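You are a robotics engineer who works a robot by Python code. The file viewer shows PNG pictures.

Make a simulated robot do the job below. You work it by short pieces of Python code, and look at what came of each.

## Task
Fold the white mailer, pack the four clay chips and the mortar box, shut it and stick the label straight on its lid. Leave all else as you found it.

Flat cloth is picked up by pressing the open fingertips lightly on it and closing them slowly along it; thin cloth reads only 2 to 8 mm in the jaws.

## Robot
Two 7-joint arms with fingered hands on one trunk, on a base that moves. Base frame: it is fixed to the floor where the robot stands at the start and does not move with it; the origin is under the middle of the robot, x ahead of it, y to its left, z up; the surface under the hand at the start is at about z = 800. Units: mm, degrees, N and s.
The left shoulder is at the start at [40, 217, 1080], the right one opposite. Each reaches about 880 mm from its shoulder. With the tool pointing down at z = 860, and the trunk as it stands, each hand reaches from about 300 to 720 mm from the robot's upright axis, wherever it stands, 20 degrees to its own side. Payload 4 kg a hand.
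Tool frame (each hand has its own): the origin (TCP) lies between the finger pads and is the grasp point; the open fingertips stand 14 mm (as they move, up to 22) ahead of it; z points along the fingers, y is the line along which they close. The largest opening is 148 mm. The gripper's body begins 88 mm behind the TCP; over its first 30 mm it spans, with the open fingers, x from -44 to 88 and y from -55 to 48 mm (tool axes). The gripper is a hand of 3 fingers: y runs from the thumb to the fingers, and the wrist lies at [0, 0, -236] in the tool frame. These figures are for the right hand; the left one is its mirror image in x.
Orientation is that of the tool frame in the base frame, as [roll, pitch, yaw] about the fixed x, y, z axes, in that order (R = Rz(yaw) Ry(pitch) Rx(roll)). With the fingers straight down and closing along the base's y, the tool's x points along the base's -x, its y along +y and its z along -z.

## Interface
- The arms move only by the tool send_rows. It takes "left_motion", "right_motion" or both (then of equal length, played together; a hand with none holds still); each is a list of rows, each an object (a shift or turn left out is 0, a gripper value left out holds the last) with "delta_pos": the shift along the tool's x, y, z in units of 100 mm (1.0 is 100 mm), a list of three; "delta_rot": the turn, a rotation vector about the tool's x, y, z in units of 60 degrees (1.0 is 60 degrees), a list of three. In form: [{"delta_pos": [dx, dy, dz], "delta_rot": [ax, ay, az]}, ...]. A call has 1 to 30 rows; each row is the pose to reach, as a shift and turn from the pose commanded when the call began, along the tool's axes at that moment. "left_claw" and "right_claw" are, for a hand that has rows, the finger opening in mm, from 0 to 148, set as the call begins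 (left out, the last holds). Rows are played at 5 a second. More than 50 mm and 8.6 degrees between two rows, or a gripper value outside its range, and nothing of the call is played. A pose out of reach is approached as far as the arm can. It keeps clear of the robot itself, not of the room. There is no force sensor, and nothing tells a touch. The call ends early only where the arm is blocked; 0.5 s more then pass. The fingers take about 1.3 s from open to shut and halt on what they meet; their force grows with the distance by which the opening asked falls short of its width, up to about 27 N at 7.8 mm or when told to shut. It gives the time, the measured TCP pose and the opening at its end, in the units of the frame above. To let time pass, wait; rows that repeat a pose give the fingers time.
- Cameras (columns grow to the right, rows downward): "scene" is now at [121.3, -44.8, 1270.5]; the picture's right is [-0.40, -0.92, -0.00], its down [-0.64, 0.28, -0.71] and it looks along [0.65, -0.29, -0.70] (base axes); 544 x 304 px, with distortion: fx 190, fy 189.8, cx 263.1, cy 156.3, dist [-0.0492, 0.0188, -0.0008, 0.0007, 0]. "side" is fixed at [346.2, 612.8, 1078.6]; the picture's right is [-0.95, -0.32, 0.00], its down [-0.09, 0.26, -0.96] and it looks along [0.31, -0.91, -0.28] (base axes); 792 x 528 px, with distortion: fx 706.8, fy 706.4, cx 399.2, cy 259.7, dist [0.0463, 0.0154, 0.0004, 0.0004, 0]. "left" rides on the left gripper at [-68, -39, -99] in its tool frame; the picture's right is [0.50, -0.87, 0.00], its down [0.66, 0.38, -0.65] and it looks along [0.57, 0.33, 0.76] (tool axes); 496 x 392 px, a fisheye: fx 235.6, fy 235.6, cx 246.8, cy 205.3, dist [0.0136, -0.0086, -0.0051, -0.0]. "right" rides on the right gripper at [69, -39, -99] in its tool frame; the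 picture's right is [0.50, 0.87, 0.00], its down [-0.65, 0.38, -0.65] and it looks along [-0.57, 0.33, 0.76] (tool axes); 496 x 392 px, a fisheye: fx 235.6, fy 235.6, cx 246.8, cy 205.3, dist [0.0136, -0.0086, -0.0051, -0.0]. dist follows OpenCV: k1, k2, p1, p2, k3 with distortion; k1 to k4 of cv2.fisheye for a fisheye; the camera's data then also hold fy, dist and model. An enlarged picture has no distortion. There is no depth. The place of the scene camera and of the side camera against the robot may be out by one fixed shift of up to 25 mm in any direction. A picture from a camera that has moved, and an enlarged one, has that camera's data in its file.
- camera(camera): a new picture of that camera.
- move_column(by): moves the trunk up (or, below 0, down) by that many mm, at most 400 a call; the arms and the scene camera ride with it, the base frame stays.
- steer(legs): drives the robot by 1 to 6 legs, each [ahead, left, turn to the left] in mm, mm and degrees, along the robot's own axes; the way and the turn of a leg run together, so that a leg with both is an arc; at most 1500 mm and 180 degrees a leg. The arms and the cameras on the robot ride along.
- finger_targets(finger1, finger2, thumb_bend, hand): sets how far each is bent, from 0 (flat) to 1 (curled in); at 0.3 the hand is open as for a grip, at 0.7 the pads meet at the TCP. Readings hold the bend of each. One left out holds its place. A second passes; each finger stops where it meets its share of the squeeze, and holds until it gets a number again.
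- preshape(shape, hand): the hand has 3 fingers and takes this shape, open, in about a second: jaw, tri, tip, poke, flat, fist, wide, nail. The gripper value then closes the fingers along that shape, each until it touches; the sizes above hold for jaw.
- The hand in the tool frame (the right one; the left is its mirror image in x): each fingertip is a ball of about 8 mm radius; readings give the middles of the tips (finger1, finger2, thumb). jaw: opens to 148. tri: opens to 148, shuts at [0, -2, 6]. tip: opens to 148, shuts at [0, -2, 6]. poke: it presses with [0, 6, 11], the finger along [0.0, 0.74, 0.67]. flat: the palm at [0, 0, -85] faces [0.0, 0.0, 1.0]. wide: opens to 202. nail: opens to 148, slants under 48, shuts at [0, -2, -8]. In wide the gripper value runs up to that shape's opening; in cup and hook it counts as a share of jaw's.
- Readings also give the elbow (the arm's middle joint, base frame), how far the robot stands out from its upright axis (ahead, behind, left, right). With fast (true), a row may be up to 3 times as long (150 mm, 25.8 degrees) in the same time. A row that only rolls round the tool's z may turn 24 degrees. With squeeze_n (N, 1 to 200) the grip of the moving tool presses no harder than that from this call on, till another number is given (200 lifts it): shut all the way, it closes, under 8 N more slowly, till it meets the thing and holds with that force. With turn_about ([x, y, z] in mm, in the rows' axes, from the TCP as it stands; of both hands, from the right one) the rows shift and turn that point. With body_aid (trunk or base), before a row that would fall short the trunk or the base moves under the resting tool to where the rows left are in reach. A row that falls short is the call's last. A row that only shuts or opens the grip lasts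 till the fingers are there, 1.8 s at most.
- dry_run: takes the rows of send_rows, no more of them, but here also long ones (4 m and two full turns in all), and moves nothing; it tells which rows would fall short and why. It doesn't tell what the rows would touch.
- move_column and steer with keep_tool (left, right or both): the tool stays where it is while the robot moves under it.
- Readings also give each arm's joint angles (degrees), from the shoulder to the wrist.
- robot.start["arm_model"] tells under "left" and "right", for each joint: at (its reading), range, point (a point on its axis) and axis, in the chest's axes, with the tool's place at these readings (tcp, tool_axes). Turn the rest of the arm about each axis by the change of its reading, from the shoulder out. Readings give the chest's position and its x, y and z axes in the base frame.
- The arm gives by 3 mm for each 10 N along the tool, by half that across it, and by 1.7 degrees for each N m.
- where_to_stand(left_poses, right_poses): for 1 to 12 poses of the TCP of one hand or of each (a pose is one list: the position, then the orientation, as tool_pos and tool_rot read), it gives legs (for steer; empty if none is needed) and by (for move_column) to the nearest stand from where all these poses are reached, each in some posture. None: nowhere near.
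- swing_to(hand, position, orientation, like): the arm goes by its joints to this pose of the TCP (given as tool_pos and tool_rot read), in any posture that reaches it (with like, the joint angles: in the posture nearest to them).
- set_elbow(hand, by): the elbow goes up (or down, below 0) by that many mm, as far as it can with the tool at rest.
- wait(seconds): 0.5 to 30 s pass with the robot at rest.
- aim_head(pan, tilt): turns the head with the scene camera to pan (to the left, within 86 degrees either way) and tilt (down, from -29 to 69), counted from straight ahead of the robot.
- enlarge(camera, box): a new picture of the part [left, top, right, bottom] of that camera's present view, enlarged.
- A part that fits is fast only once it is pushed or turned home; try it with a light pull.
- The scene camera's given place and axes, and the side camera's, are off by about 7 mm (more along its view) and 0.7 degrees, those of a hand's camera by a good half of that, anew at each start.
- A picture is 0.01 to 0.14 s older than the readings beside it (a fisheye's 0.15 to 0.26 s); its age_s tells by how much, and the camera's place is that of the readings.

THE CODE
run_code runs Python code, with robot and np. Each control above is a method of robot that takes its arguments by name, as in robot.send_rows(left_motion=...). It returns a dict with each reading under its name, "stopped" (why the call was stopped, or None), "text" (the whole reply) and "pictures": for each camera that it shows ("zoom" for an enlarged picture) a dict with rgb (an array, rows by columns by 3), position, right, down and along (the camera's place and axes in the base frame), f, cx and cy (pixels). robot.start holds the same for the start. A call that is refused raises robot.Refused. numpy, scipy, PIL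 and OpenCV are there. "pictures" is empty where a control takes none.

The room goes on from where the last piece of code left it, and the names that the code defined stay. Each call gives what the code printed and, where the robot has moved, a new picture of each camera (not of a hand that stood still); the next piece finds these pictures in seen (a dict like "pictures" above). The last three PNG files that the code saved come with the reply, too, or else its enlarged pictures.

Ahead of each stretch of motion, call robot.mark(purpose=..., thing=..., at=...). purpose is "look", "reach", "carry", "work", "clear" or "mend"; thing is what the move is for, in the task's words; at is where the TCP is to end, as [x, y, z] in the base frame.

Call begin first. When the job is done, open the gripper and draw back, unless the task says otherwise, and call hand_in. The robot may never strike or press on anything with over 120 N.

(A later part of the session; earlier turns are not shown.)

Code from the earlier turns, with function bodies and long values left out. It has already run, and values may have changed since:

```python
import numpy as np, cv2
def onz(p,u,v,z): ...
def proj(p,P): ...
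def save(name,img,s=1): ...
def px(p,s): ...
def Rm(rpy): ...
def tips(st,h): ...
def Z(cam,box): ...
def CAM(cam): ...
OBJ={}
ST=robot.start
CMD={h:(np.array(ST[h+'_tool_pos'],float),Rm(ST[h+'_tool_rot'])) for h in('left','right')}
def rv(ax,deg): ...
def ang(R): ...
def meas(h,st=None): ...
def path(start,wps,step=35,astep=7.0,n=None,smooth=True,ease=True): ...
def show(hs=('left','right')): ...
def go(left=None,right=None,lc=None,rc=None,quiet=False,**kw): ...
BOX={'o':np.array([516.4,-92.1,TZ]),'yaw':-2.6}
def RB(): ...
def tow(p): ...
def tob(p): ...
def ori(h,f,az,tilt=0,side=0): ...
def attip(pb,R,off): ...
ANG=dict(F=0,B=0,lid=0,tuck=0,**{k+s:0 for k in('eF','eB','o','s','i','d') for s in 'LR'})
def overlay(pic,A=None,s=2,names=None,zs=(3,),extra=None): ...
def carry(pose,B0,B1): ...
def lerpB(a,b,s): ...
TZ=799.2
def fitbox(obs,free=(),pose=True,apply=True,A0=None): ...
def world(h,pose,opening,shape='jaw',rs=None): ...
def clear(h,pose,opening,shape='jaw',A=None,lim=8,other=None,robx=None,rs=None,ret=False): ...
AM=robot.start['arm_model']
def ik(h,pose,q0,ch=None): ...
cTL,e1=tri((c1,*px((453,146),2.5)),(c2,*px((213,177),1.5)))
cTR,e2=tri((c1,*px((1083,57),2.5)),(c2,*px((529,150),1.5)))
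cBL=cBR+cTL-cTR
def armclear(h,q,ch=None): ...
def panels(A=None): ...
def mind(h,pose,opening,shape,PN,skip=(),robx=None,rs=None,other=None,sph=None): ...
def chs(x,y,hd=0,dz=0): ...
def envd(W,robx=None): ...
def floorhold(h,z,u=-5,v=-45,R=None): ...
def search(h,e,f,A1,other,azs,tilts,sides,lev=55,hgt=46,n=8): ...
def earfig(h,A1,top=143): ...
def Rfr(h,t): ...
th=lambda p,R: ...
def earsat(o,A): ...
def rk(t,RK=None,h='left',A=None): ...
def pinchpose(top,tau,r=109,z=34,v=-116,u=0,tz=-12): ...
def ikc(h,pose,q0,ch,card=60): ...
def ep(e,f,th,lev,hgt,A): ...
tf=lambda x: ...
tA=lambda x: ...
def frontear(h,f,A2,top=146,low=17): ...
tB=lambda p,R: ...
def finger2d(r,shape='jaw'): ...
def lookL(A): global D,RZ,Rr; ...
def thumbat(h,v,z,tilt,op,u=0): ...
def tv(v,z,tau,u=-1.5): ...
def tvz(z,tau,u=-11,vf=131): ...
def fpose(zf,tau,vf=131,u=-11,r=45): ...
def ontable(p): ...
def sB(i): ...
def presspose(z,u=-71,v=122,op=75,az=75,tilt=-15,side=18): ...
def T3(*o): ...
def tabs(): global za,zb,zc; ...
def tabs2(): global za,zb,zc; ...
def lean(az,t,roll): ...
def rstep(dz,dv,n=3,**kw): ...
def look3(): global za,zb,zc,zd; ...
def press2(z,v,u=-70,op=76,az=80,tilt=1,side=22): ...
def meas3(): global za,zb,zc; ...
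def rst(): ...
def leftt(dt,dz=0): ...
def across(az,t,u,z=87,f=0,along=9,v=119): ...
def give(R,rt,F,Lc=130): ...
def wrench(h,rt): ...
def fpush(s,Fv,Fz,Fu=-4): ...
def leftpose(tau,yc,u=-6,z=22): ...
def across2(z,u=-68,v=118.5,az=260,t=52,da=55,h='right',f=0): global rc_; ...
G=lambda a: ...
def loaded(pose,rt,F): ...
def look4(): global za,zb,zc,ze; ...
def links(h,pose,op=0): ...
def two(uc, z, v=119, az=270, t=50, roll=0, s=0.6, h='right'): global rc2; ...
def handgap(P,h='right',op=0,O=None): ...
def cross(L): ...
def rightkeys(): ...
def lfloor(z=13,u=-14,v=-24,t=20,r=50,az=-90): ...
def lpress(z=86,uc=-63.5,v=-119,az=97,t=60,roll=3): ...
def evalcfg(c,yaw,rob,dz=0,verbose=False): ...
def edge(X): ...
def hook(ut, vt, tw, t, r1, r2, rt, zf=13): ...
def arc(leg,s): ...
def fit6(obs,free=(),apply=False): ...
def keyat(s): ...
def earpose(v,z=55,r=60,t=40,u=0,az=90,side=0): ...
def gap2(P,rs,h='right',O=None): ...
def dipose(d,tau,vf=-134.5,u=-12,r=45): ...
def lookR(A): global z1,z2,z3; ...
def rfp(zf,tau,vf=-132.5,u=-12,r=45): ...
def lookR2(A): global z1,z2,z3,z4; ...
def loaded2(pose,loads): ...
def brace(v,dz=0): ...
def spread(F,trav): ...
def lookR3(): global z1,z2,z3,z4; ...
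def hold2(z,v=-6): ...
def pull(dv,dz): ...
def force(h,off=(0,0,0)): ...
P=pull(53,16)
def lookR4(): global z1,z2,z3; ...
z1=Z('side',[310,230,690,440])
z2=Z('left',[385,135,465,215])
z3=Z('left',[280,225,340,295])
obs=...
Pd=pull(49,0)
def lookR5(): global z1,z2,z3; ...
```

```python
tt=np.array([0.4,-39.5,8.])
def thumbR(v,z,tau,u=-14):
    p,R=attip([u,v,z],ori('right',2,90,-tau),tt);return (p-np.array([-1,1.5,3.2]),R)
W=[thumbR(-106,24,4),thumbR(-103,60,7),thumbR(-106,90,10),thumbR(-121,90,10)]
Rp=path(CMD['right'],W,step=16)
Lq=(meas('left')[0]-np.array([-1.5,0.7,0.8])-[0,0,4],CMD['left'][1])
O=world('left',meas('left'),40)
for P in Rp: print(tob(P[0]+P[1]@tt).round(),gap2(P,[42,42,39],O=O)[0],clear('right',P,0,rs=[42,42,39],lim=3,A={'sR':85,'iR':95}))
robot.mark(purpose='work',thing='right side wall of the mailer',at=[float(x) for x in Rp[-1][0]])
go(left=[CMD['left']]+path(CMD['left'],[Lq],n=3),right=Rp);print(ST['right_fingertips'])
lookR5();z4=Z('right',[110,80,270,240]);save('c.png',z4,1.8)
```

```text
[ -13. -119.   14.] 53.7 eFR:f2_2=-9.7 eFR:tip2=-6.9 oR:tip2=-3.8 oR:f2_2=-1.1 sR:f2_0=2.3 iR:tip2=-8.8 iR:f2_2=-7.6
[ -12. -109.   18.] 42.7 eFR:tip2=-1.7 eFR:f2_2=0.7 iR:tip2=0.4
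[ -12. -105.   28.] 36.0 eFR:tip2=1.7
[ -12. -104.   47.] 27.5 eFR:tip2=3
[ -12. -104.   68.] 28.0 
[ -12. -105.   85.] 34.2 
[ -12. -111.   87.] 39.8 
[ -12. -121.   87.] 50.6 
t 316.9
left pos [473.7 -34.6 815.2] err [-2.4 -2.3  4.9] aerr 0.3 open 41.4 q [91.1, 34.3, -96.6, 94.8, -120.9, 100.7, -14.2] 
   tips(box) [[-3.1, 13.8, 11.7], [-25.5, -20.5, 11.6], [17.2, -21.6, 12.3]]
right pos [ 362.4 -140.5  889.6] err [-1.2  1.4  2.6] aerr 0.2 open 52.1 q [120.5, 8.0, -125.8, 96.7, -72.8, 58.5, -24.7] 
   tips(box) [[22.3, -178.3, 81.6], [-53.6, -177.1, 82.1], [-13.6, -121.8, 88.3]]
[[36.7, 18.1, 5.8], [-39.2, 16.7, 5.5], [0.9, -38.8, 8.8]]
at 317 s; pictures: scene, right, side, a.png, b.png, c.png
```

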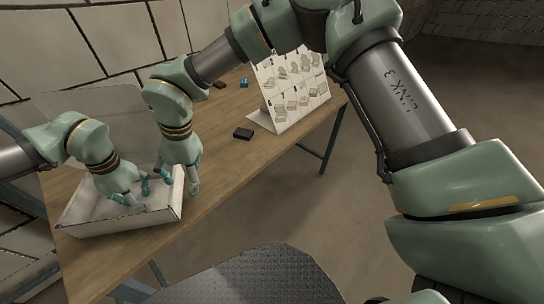

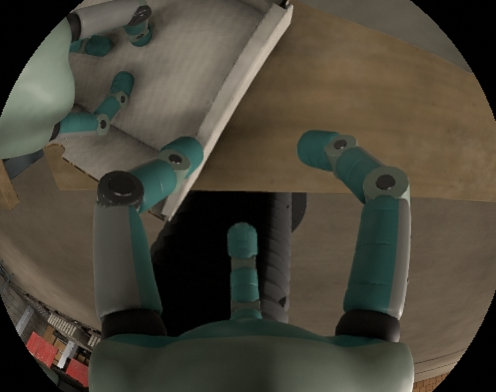

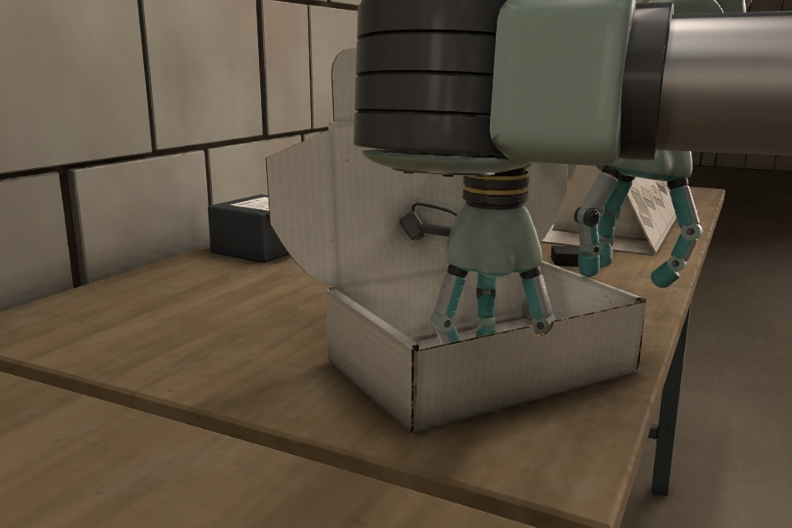

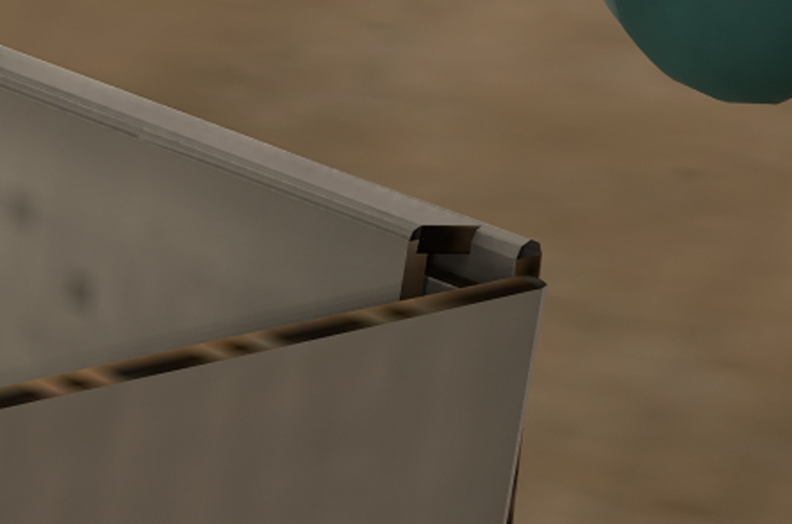

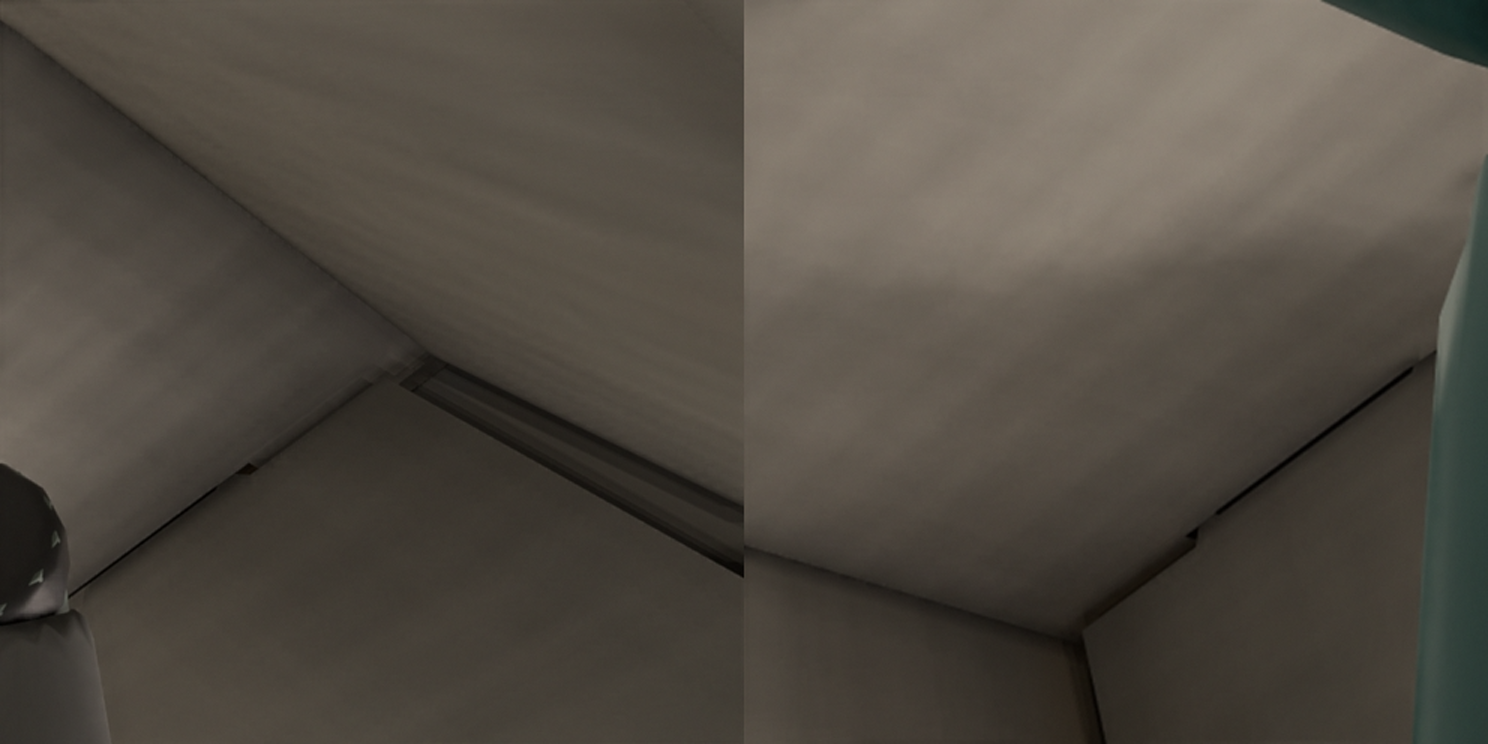

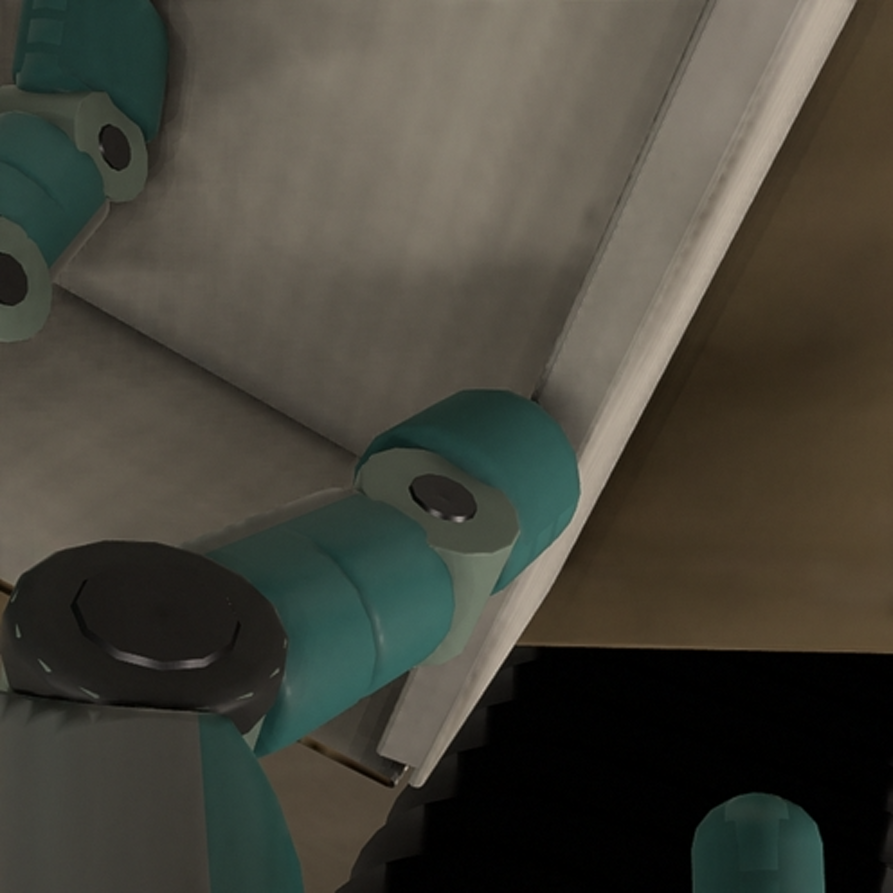

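```python
for p in[(712,0),(620,205),(540,400),(379,755)]: print('inner edge',tob(onz(z4,*px(p,1.8),TZ+76.5)).round(1))
for p in[(800,0),(690,235),(590,460),(415,783)]: print('outer top',tob(onz(z4,*px(p,1.8),TZ+75.5)).round(1))
T=tips(ST,'right')[2];print(tob(T),(proj(z4,T)+0.5)*1.8,tob(z4['position']))
```

```text
inner edge [  37.7 -120.3   76.5]
inner edge [  15.8 -120.3   76.5]
inner edge [ -10.1 -121.1   76.5]
inner edge [ -80.6 -121.2   76.5]
outer top [  42.2 -127.7   75.5]
outer top [  17.  -128.4   75.5]
outer top [ -14.3 -129.8   75.5]
outer top [ -83.7 -128.2   75.5]
[ -13.6 -121.8   88.3] [[501.1 462.4]] [  54.5 -139.8  200.8]
at 317 s; pictures: none, as the robot has not moved
```

```python
P=thumbR(-121.3,73.5,10)
robot.mark(purpose='work',thing='right side wall of the mailer',at=[float(x) for x in P[0]])
go(right=path(CMD['right'],[P],n=4));print('F right',force('right',(-1,1.5,3)),ST['right_fingertips'])
lookR5();z4=Z('right',[110,80,270,240]);save('c.png',z4,1.5)
```

```text
t 318.0
right pos [ 362.1 -140.8  883.5] err [-1.3  1.3 13. ] aerr 1.3 open 52.0 q [119.5, 8.6, -126.0, 97.2, -73.8, 56.3, -23.5] 
   tips(box) [[22.4, -178.4, 75.3], [-53.5, -177.4, 75.5], [-13.7, -122.2, 83.2]]
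F right [-0. -2. 33.] [[36.7, 18.1, 5.8], [-39.2, 16.7, 5.5], [0.9, -38.8, 8.8]]
at 318 s; pictures: scene, right, side, a.png, b.png, c.png
```

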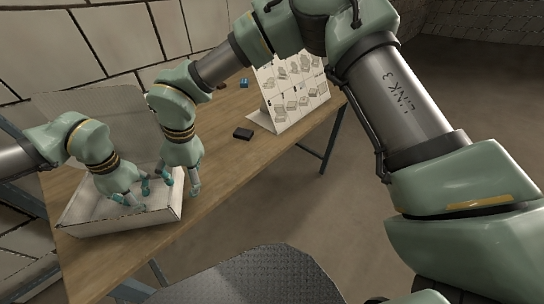

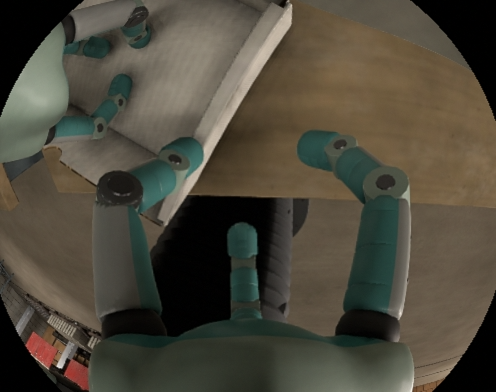

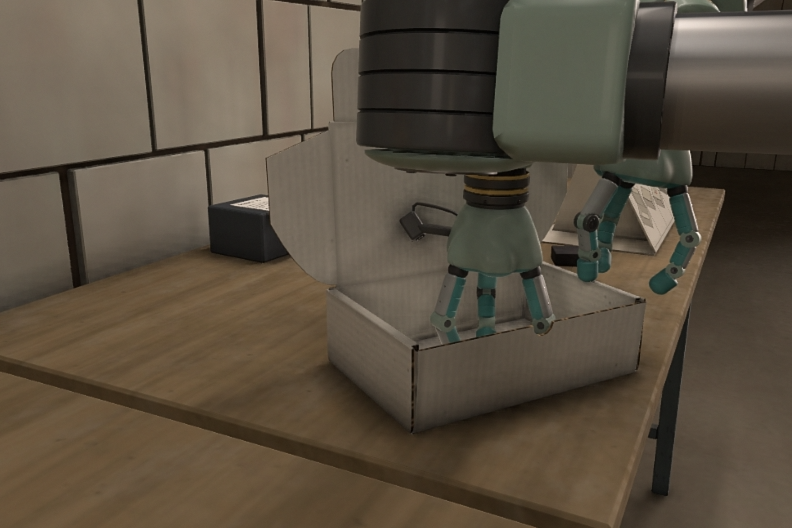

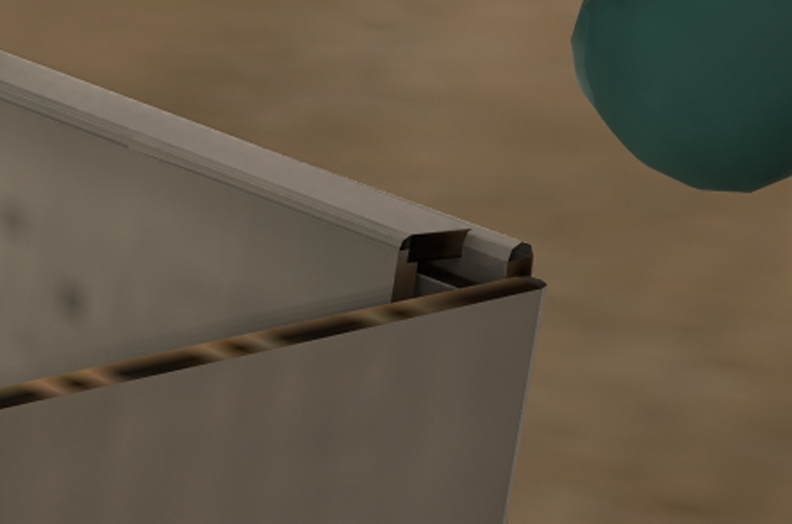

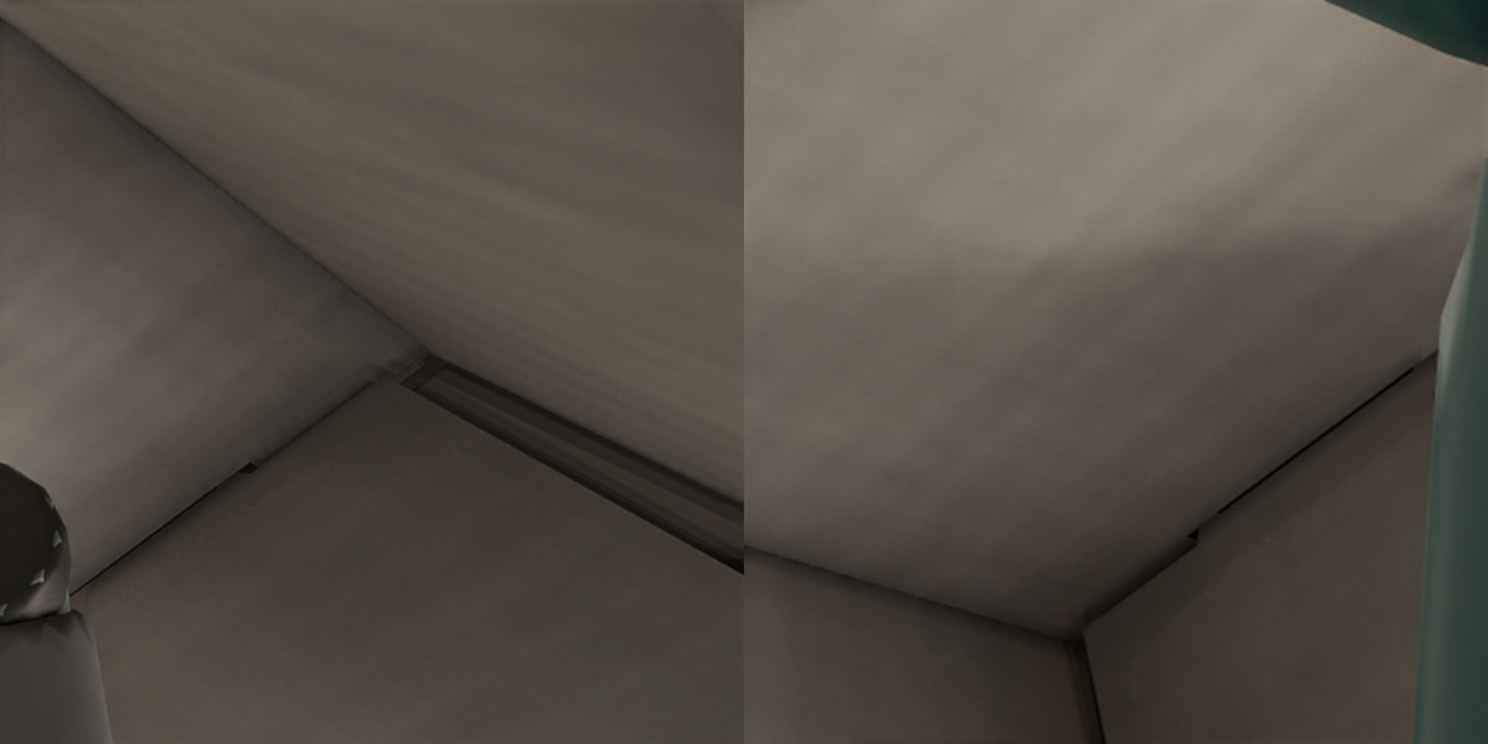

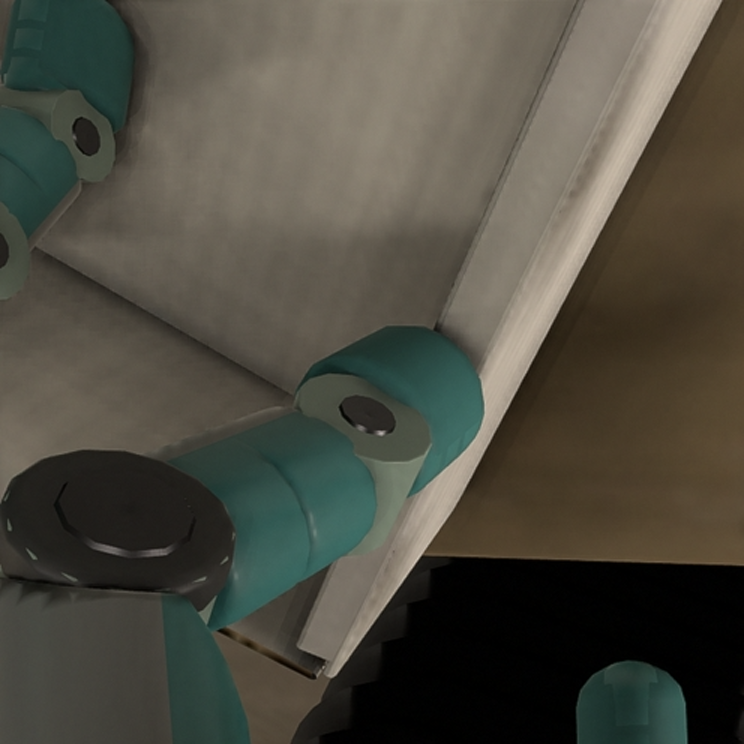

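```python
P=thumbR(-121.3,65,10)
robot.mark(purpose='work',thing='right side wall of the mailer',at=[float(x) for x in P[0]])
go(right=path(CMD['right'],[P],n=3));print('F right',force('right',(-1,1.5,3)),ST['right_fingertips'])
lookR5();z4=Z('right',[110,80,270,240]);save('c.png',z4,1.5)
```

```text
t 318.9
right pos [ 363.4 -141.2  879.6] err [ 0.   0.9 17.6] aerr 2.3 open 51.7 q [118.9, 9.1, -126.0, 97.7, -74.4, 54.8, -22.7] 
   tips(box) [[23.6, -177.7, 71.1], [-52.3, -176.6, 71.2], [-12.9, -121.6, 79.4]]
F right [ 7.  2. 49.] [[36.7, 18.1, 5.8], [-39.2, 16.7, 5.5], [0.5, -38.6, 9.4]]
at 319 s; pictures: scene, right, side, a.png, b.png, c.png
```

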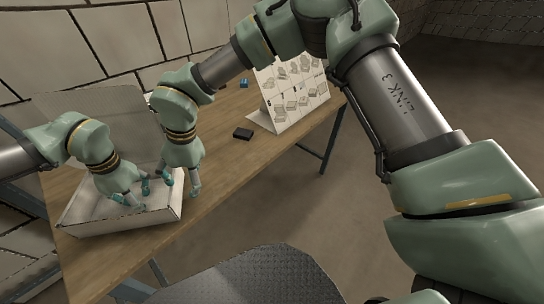

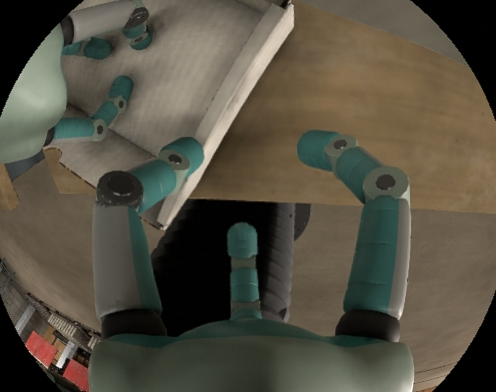

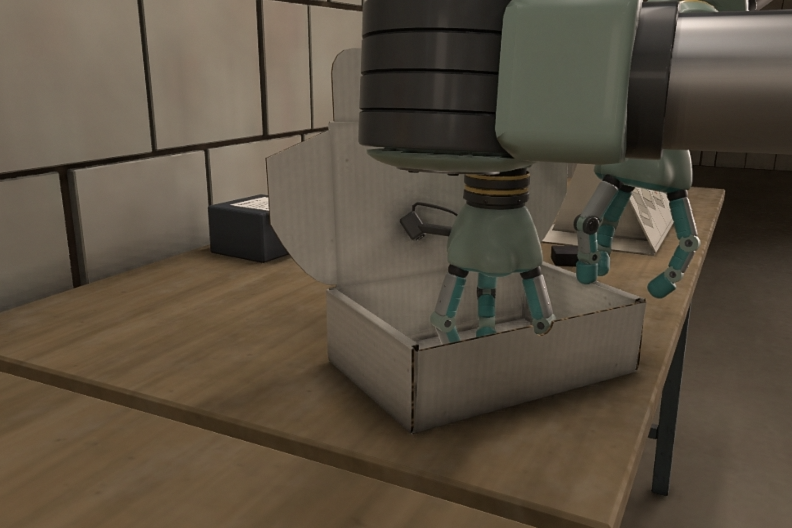

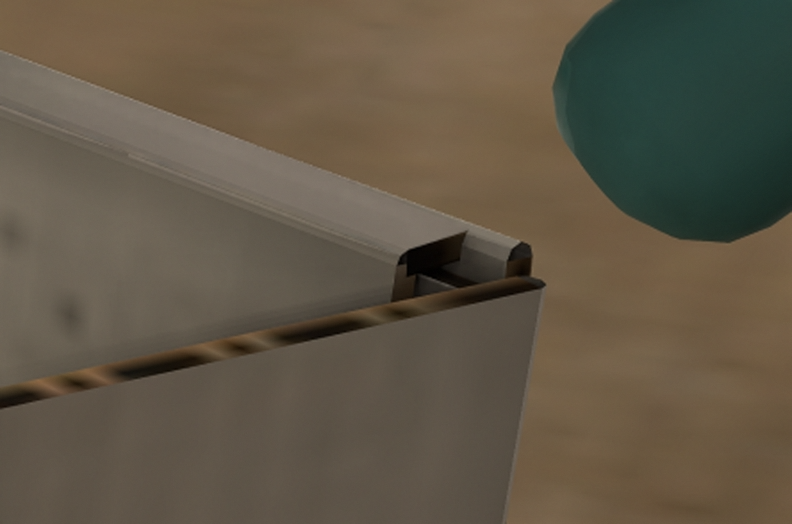

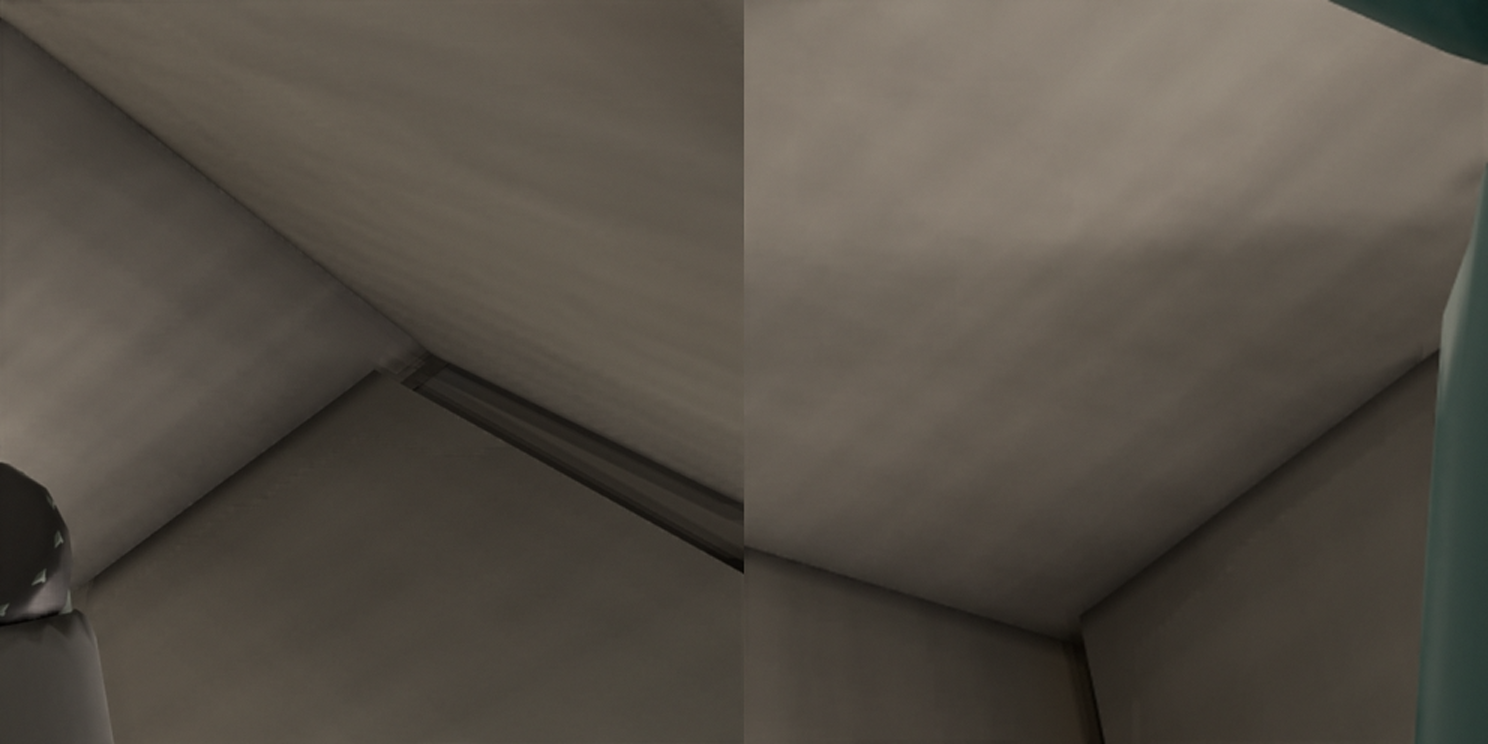

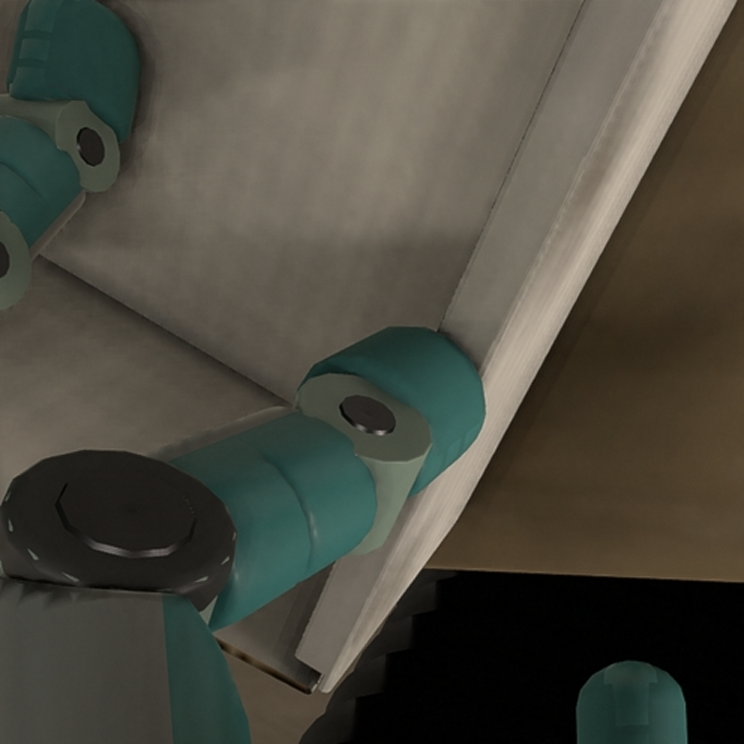

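```python
ANG.update(oR=90,sR=90,iR=90,eFR=90,eBR=90,eFL=90,eBL=90,F=86.7,B=85.5)
print(OBJ); print(cTL,cTR,cBL)
z1=Z('side',[190,150,480,300]);save('a.png',z1,1.6)
z2=Z('scene',[130,60,270,150]);save('b.png',z2,2)
```

```text
{'label': array([[ 930.6, -316.3,  874.7],
       [ 914.6, -391.1,  873.9],
       [ 804. , -364.4,  873.9],
       [ 822.2, -291. ,  873.4]]), 'disp_bottom': array([[ 857. , -278.8,  801.7],
       [ 833.3, -393.7,  799.9]]), 'red': array([[ 742.6, -328.7,  818.8],
       [ 711.4, -363.6,  819.2],
       [ 661.1, -318.8,  818.8],
       [ 692. , -283.7,  819.4]]), 'yellow': array([[ 828. , -522.8,  819.6],
       [ 790. , -581.9,  819.6],
       [ 753.1, -557.7,  818.8],
       [ 787.8, -496.9,  818.7]]), 'brown': array([[ 851.1, -677.7,  820.5],
       [ 847.5, -728.1,  817.6],
       [ 777.5, -715. ,  818.9],
       [ 783.1, -667.5,  819.2]]), 'mortar': array([[ 750.5, -807.6,  824.3],
       [ 714.5, -832.5,  824.9],
       [ 676. , -779.7,  823.9],
       [ 711. , -753.8,  823.3]])}
[ 463.9 -540.5 1063.9] [ 407.7 -956.3 1063.3] [ 315.8 -525.5  802.8]
at 319 s; pictures: a.png, b.png
```

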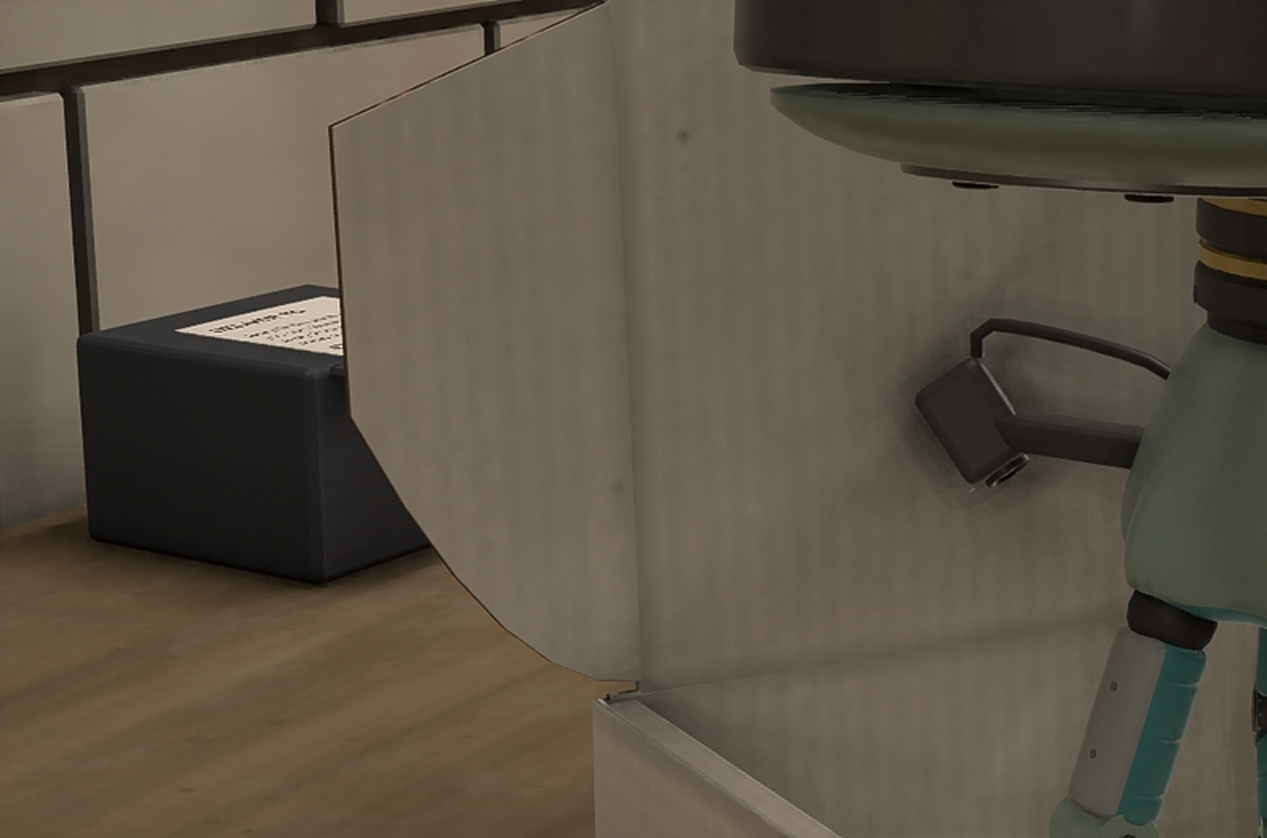

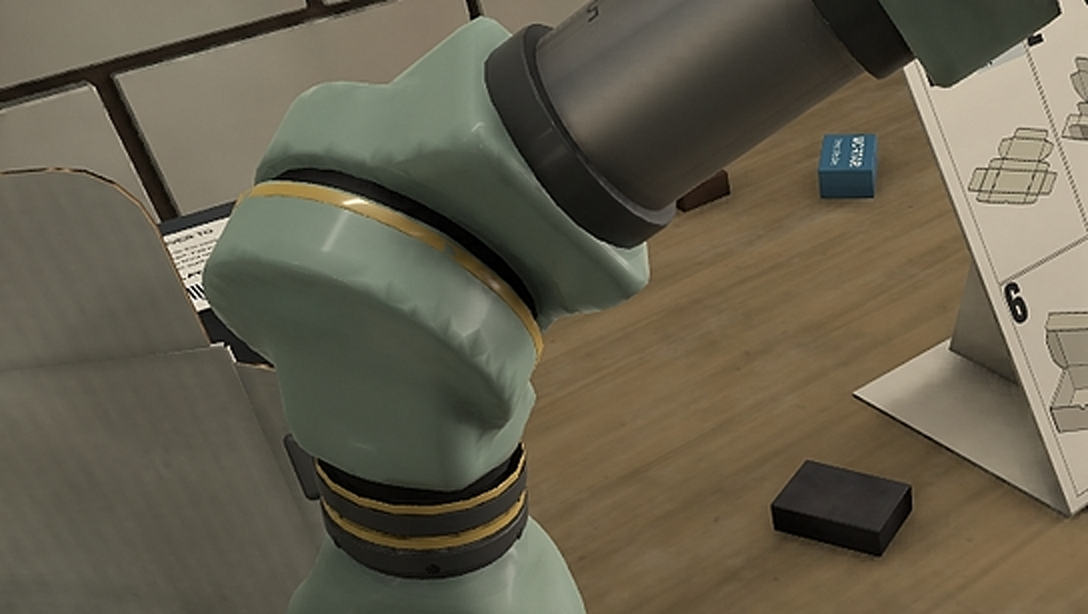

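```python
OBJ['black']=np.array([onz(z2,*px(p,2),818.5) for p in[(806,461),(912,484),(880,531),(771,505)]]);print(OBJ['black'].round(1))
print('mortar',np.array([onz(z2,*px(p,2),824) for p in[(824,135),(874,135),(875,171),(818,171)]]).round(1))
def rect(Q):
    c=Q.mean(0);a=(Q[1]-Q[0]+Q[2]-Q[3])/2;b=(Q[3]-Q[0]+Q[2]-Q[1])/2
    if np.linalg.norm(a[:2])<np.linalg.norm(b[:2]): a,b=b,a
    return c,np.degrees(np.arctan2(a[1],a[0]))%180,np.linalg.norm(a[:2]),np.linalg.norm(b[:2])
for k in('black','red','yellow','brown','mortar'): c,a,l,w=rect(OBJ[k]);print(k,c.round(),round(a),round(l,1),round(w,1))
def down(az,h='right'):
    # tool down, fingers' side (tool +y) toward base azimuth az
    return rv([0,0,1],az-90)@Rm([180,0,180])
print(down(90)[:,1].round(2))
def grasp(k,flip=0,off=16,zt=11.5,lean=0,laz=0):
    c,a,l,w=rect(OBJ[k]);R=down(a+90+180*flip);c=np.array([c[0],c[1],TZ+zt])
    Rl=rv(np.cross([0,0,1],[np.cos(np.radians(laz)),np.sin(np.radians(laz)),0]),lean)@R
    return (c-Rl@np.array([0,-off,6.]),Rl)
def best_ik(h,P,ch,seeds):
    out=[]
    for s in seeds:
        q,e=ik(h,P,s,ch);lim=np.array(AM[h]['range']);out.append((e,q))
    return out
Q0=[np.array([90,20,-95,60,-100,85,j7],float) for j7 in(-120,0,120)]
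for rob,dz in[((0,-420,50),130),((-10,-480,50),130),((20,-470,70),130),((20,-400,60),100)]:
    ch=chs(*rob,dz);print(rob,dz)
    for k in('black','red','yellow','brown','mortar'):
        o=[]
        for fl in(0,1):
            P=grasp(k,fl);e,q=min(best_ik('right',P,ch,Q0),key=lambda x:x[0]);o.append((round(e),q.round().astype(int).tolist(),armclear('right',q,ch)['card']))
        print('  ',k,o)
```

```text
[[ 461.3 -458.6  818.5]
 [ 395.1 -478.   818.5]
 [ 383.3 -433.1  818.5]
 [ 449.8 -414.6  818.5]]
mortar [[ 749.4 -813.1  824. ]
 [ 714.4 -837.8  824. ]
 [ 669.7 -783.9  824. ]
 [ 707.8 -756.9  824. ]]
black [ 422. -446.  818.] 16 69.0 46.0
red [ 702. -324.  819.] 138 67.6 46.7
yellow [ 790. -540.  819.] 59 70.1 46.0
brown [ 815. -697.  819.] 170 70.0 49.1
mortar [ 713. -793.  824.] 126 66.0 43.6
[0. 1. 0.]
(0, -420, 50) 130
   black [(0, [68, 75, -107, 139, -148, 84, 171], -17), (0, [75, 80, -116, 140, -147, 79, -11], -27)]
   red [(0, [80, 58, -106, 72, -109, 77, -5], 53), (0, [77, 52, -101, 62, -110, 81, 168], 43)]
   yellow [(0, [73, 70, -102, 53, -99, 77, 40], 49), (0, [71, 65, -100, 36, -95, 80, -154], 37)]
   brown [(12, [57, 68, -89, 11, -87, 83, -115], 15), (10, [60, 65, -90, 11, -89, 84, 68], 16)]
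   mortar [(0, [75, 96, -121, 56, -76, 64, -54], 61), (0, [69, 90, -116, 49, -72, 66, 123], 58)]
(-10, -480, 50) 130
   black [(0, [97, 57, -139, 132, -137, 67, -172], 17), (0, [80, 70, -116, 134, -142, 80, -8], -26)]
   red [(0, [80, 48, -105, 60, -106, 79, -9], 44), (0, [78, 41, -101, 45, -107, 83, 162], 33)]
   yellow [(0, [74, 62, -100, 46, -101, 80, 40], 41), (0, [71, 55, -98, 24, -97, 84, -156], 25)]
   brown [(9, [62, 63, -91, 11, -91, 84, -110], 16), (9, [64, 60, -92, 11, -93, 84, 73], 15)]
   mortar [(0, [75, 94, -115, 63, -86, 65, -42], 62), (0, [71, 88, -111, 56, -83, 68, 135], 59)]
(20, -470, 70) 130
   black [(12, [89, 89, -139, 144, -151, 73, -172], 22), (13, [85, 98, -135, 144, -150, 72, -1], -10)]
   red [(0, [77, 83, -107, 88, -110, 72, 7], 73), (0, [24, 73, -34, 79, -132, 95, 172], 26)]
   yellow [(0, [77, 97, -115, 71, -91, 65, 52], 83), (0, [75, 94, -117, 60, -83, 65, -139], 80)]
   brown [(0, [65, 92, -147, 37, -27, 64, -114], 74), (0, [85, 95, -147, 40, -53, 65, 78], 74)]
   mortar [(0, [90, 127, -126, 67, -93, 68, -49], 55), (0, [92, 122, -127, 62, -93, 70, 130], 54)]
(20, -400, 60) 100
   black [(23, [85, 94, -125, 144, -139, 78, 166], 1), (21, [90, 104, -130, 144, -140, 79, -24], -28)]
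   red [(0, [82, 79, -106, 91, -114, 79, 1], 48), (0, [56, 74, -69, 83, -124, 92, 172], 23)]
   yellow [(0, [78, 93, -107, 69, -99, 75, 44], 53), (0, [77, 89, -108, 58, -94, 76, -145], 50)]
   brown [(0, [43, 85, -107, 21, -52, 80, -120], 26), (0, [60, 87, -113, 30, -63, 77, 70], 38)]
   mortar [(0, [88, 117, -121, 60, -92, 74, -59], 30), (0, [90, 112, -123, 55, -90, 75, 121], 31)]
at 319 s; pictures: none, as the robot has not moved
```

```python
sc=CAM('scene');x,y,hd=ST['robot x, y, heading']
def torob(X): return (np.array(X)-[x,y,0])@Rm([0,0,hd])
print(torob(sc['position']).round())
for z in(950,700,400):
    print(z,[torob(onz(sc,*p,z))[:2].round().tolist() for p in[(137,303),(200,264),(268,243),(298,251),(312,265),(345,303)]])
z1=Z('right',[130,180,340,340]);g=np.clip((z1['rgb']/255.)**0.45*255,0,255).astype(np.uint8);save('a.png',g,1.8)
z2=Z('scene',[100,200,400,304]);g=np.clip((z2['rgb']/255.)**0.7*255,0,255).astype(np.uint8);save('b.png',g,2)
print(torob(z1['position']).round())
```

```text
[ 119.  -46. 1279.]
950 [[222.0, 104.0], [237.0, 12.0], [224.0, -100.0], [193.0, -139.0], [165.0, -149.0], [105.0, -164.0]]
700 [[300.0, 218.0], [328.0, 56.0], [305.0, -141.0], [249.0, -211.0], [201.0, -227.0], [95.0, -253.0]]
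400 [[394.0, 355.0], [436.0, 109.0], [401.0, -190.0], [316.0, -296.0], [243.0, -321.0], [82.0, -361.0]]
[553.  26. 990.]
at 319 s; pictures: a.png, b.png
```

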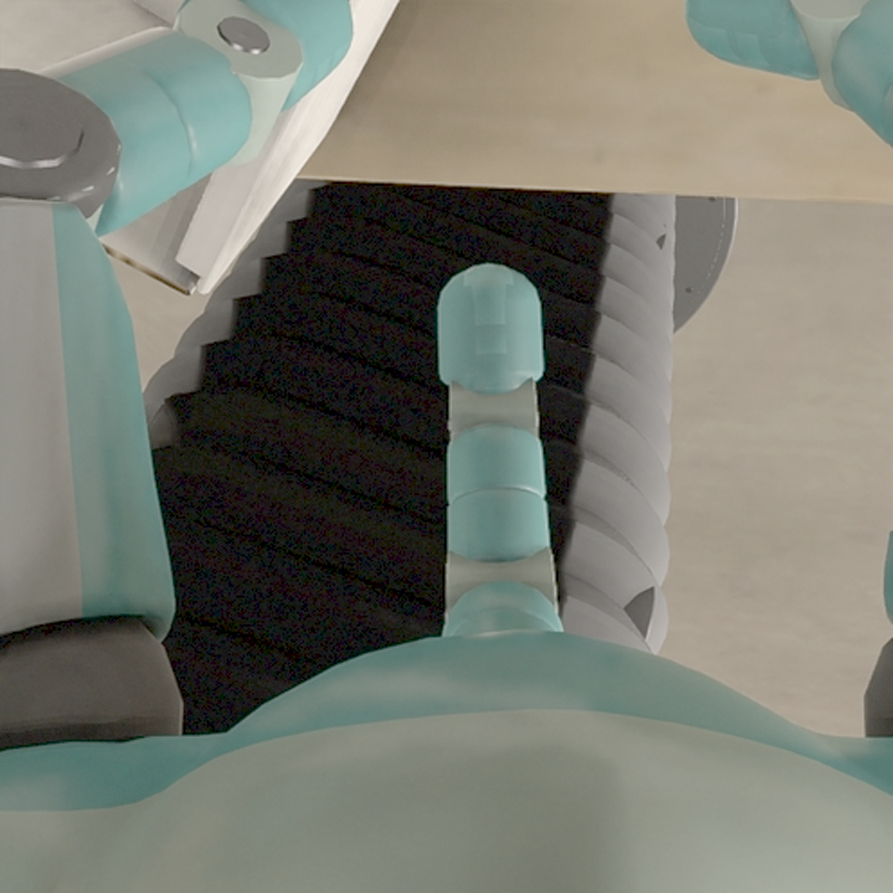

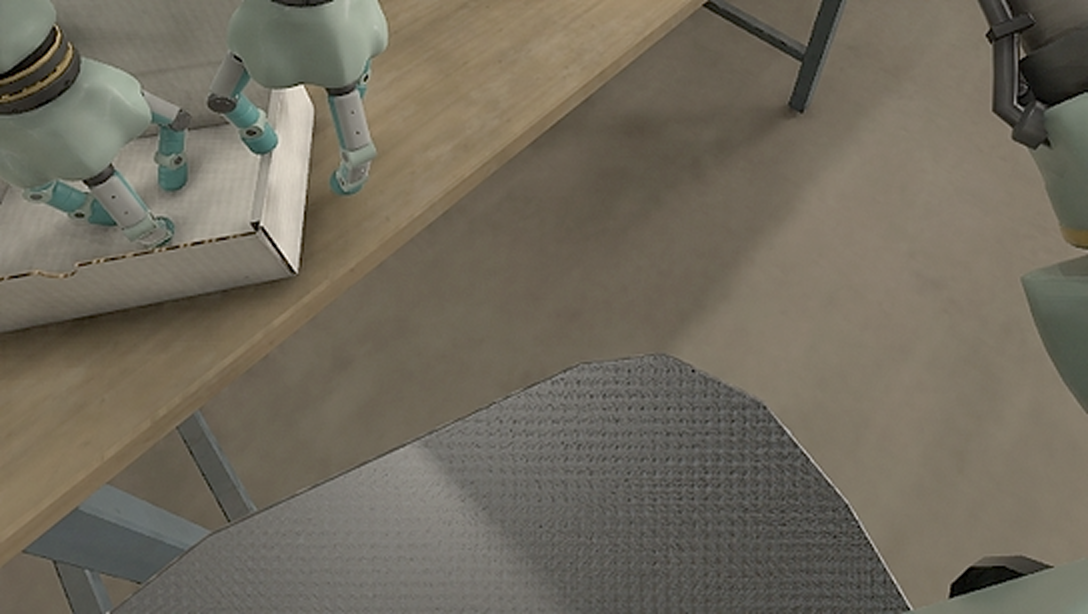

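```python
B0=dict(BOX);B1=dict(o=np.array([487,-112,TZ]),yaw=12.)
Rz_=Rm([0,0,hd]);rp=lambda a,l,z: np.array([x,y,0])+Rz_@np.array([a,l,z],float)
Lhome=(rp(340,290,985),rv([0,0,1],hd)@down(125))
print(ang(Lhome[1].T@CMD['left'][1]))
Lp=path(CMD['left'],[(tow([-14,-4,70]),CMD['left'][1]),(tow([-35,15,135]),CMD['left'][1]),Lhome],step=40)
Rpin=(tow([-14,-128.5,56-3]),ori('right',2,90,-2))
Rp=path(CMD['right'],[thumbR(-121,92,9),thumbR(-101,94,5),(tow([-14,-129,78]),ori('right',2,90,-3)),Rpin],step=12)
ql=np.array(ST['left_joint angles'],float)
for i in range(max(len(Lp),len(Rp))):
    l=Lp[min(i,len(Lp)-1)];r=Rp[min(i,len(Rp)-1)];ql,e=ik('left',l,ql)
    print(tob(l[0]).round(),clear('left',l,44,lim=5),ql.round(),'|',tob(r[0]).round(),clear('right',r,0,rs=[42,42,39],lim=4),gap2(r,[42,42,39],O=world('left',l,44))[0])
N=14;ss=np.arange(1,N+1)/N;ss=ss-0.35*np.sin(2*np.pi*ss)/(2*np.pi)
Rc=[carry((Rpin[0]+[0,0,1.5*np.sin(np.pi*s)**0.5],Rpin[1]),B0,lerpB(B0,B1,s)) for s in np.clip(ss,0,1-1e-9)]
qr=np.array(ST['right_joint angles'],float)
for P,s in zip(Rc,ss):
    qr,e=ik('right',P,qr);BOX.update(lerpB(B0,B1,s));print(qr.round(),round(e,1),armclear('right',qr)['card'],edge(tow([[-82,-126,0],[-82,126,0]])).round(),mind('left',Lhome,44,'jaw',panels())[0])
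for fl in(0,1):
    for lean in(0,8):
        q,e=ik('right',grasp('black',fl,lean=-lean,laz=-30),qr);print('black',fl,lean,q.round(),round(e,1),armclear('right',q)['card'])
BOX.update(B0)
```

```text
11.276216384681863
[-7. -6. 33.] lid:cam=1.5 [  93.   34.  -97.   94. -120.  102.  -16.] | [ -13. -162.   72.] eFR:tip2=-1 oR:tip2=-7 oR:f2_2=-3.2 sR:tip2=-7.6 sR:f2_2=-5.5 iR:tip2=-5.5 iR:f2_2=-5.3 45.0
[-12.  -5.  58.]  [  95.   34.  -96.   95. -119.  105.  -17.] | [ -13. -162.   80.] oR:tip2=-2.2 sR:tip2=-2.7 sR:f2_2=3.2 iR:tip2=-1.7 iR:f2_2=3.2 48.7
[-18.  -1.  89.]  [  99.   35.  -96.   96. -117.  108.  -18.] | [ -13. -162.   88.]  62.9
[-30.  10. 127.]  [ 104.   38.  -96.   97. -115.  111.  -21.] | [ -13. -157.   93.]  71.7
[-49.  24. 148.]  [ 107.   41.  -96.  101. -114.  113.  -24.] | [ -13. -142.   95.]  67.7
[-78.  37. 164.]  [ 109.   45.  -96.  106. -113.  115.  -26.] | [ -14. -133.   88.]  80.0
[-113.   47.  175.]  [ 112.   50.  -95.  112. -112.  117.  -27.] | [ -14. -129.   77.]  105.0
[-148.   56.  182.]  [ 114.   55.  -95.  118. -111.  119.  -28.] | [ -14. -129.   68.]  130.1
[-179.   64.  185.]  [ 116.   59.  -94.  124. -110.  121.  -29.] | [ -14. -129.   60.]  150.0
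[-207.   70.  186.]  [ 118.   63.  -94.  128. -109.  122.  -30.] | [ -14. -128.   53.]  169.2
[ 115.   -3. -128.   82.  -73.   67.  -33.] 0.0 341 [ -23. -156.] 119.4
[ 114.   -2. -128.   81.  -73.   68.  -38.] 0.0 335 [ -27. -149.] 119.4
[ 113.   -2. -128.   79.  -73.   69.  -44.] 0.0 328 [ -33. -142.] 119.4
[ 112.   -1. -128.   76.  -73.   71.  -51.] 0.0 317 [ -39. -133.] 119.4
[ 111.   -1. -128.   72.  -73.   73.  -59.] 0.0 306 [ -48. -123.] 119.4
[ 110.   -1. -128.   68.  -73.   76.  -68.] 0.0 294 [ -58. -112.] 119.4
[ 108.   -2. -128.   62.  -73.   78.  -78.] 0.0 283 [ -70. -101.] 119.4
[ 107.   -3. -129.   56.  -73.   82.  -88.] 0.0 272 [-82. -91.] 119.4
[ 105.   -5. -129.   49.  -73.   85.  -99.] 0.0 262 [-94. -81.] 119.4
[ 103.   -6. -129.   42.  -74.   89. -108.] 0.0 255 [-106.  -74.] 119.4
[ 101.   -9. -130.   34.  -74.   93. -118.] 0.0 250 [-117.  -67.] 119.4
[  97.  -12. -132.   23.  -75.   99. -129.] 0.1 246 [-126.  -62.] 119.4
[  94.  -16. -133.   11.  -76.  104. -139.] 2.6 243 [-134.  -58.] 119.4
[  94.  -16. -133.   11.  -76.  103. -141.] 6.7 241 [-141.  -55.] 119.1
black 0 0 [  88.   -1. -136.    2.  -78.  105.   13.] 1.2 55
black 0 8 [  88.   -1. -135.    2.  -77.  101.   14.] 20.9 55
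black 1 0 [  91.    4. -133.   11.  -77.   96. -161.] 11.3 39
black 1 8 [  88.    1. -133.    2.  -76.   97. -166.] 7.5 40
at 319 s; pictures: none, as the robot has not moved
```

```python
ps=CAM('scene');pd=CAM('side');save('a.png',ps,2.5);save('b.png',pd,1.5)
pz=Z('scene',[120,20,420,280]);save('c.png',pz)
show();print(ST['robot x, y, heading'])
```

```text
left pos [473.4 -34.4 815.4] err [-2.7 -2.1  5.1] aerr 0.6 open 41.6 q [91.0, 34.1, -96.7, 94.3, -121.0, 100.5, -14.4] 
   tips(box) [[-4.2, 15.0, 11.7], [-25.5, -20.6, 11.5], [17.4, -21.8, 13.2]]
right pos [ 363.4 -141.2  879.6] err [ 0.   0.9 17.6] aerr 2.3 open 51.7 q [118.9, 9.1, -126.0, 97.7, -74.4, 54.8, -22.7] 
   tips(box) [[23.6, -177.7, 71.1], [-52.3, -176.6, 71.2], [-12.9, -121.6, 79.4]]
[-64.5, 84.4, -30.6]
at 319 s; pictures: a.png, b.png, c.png
```

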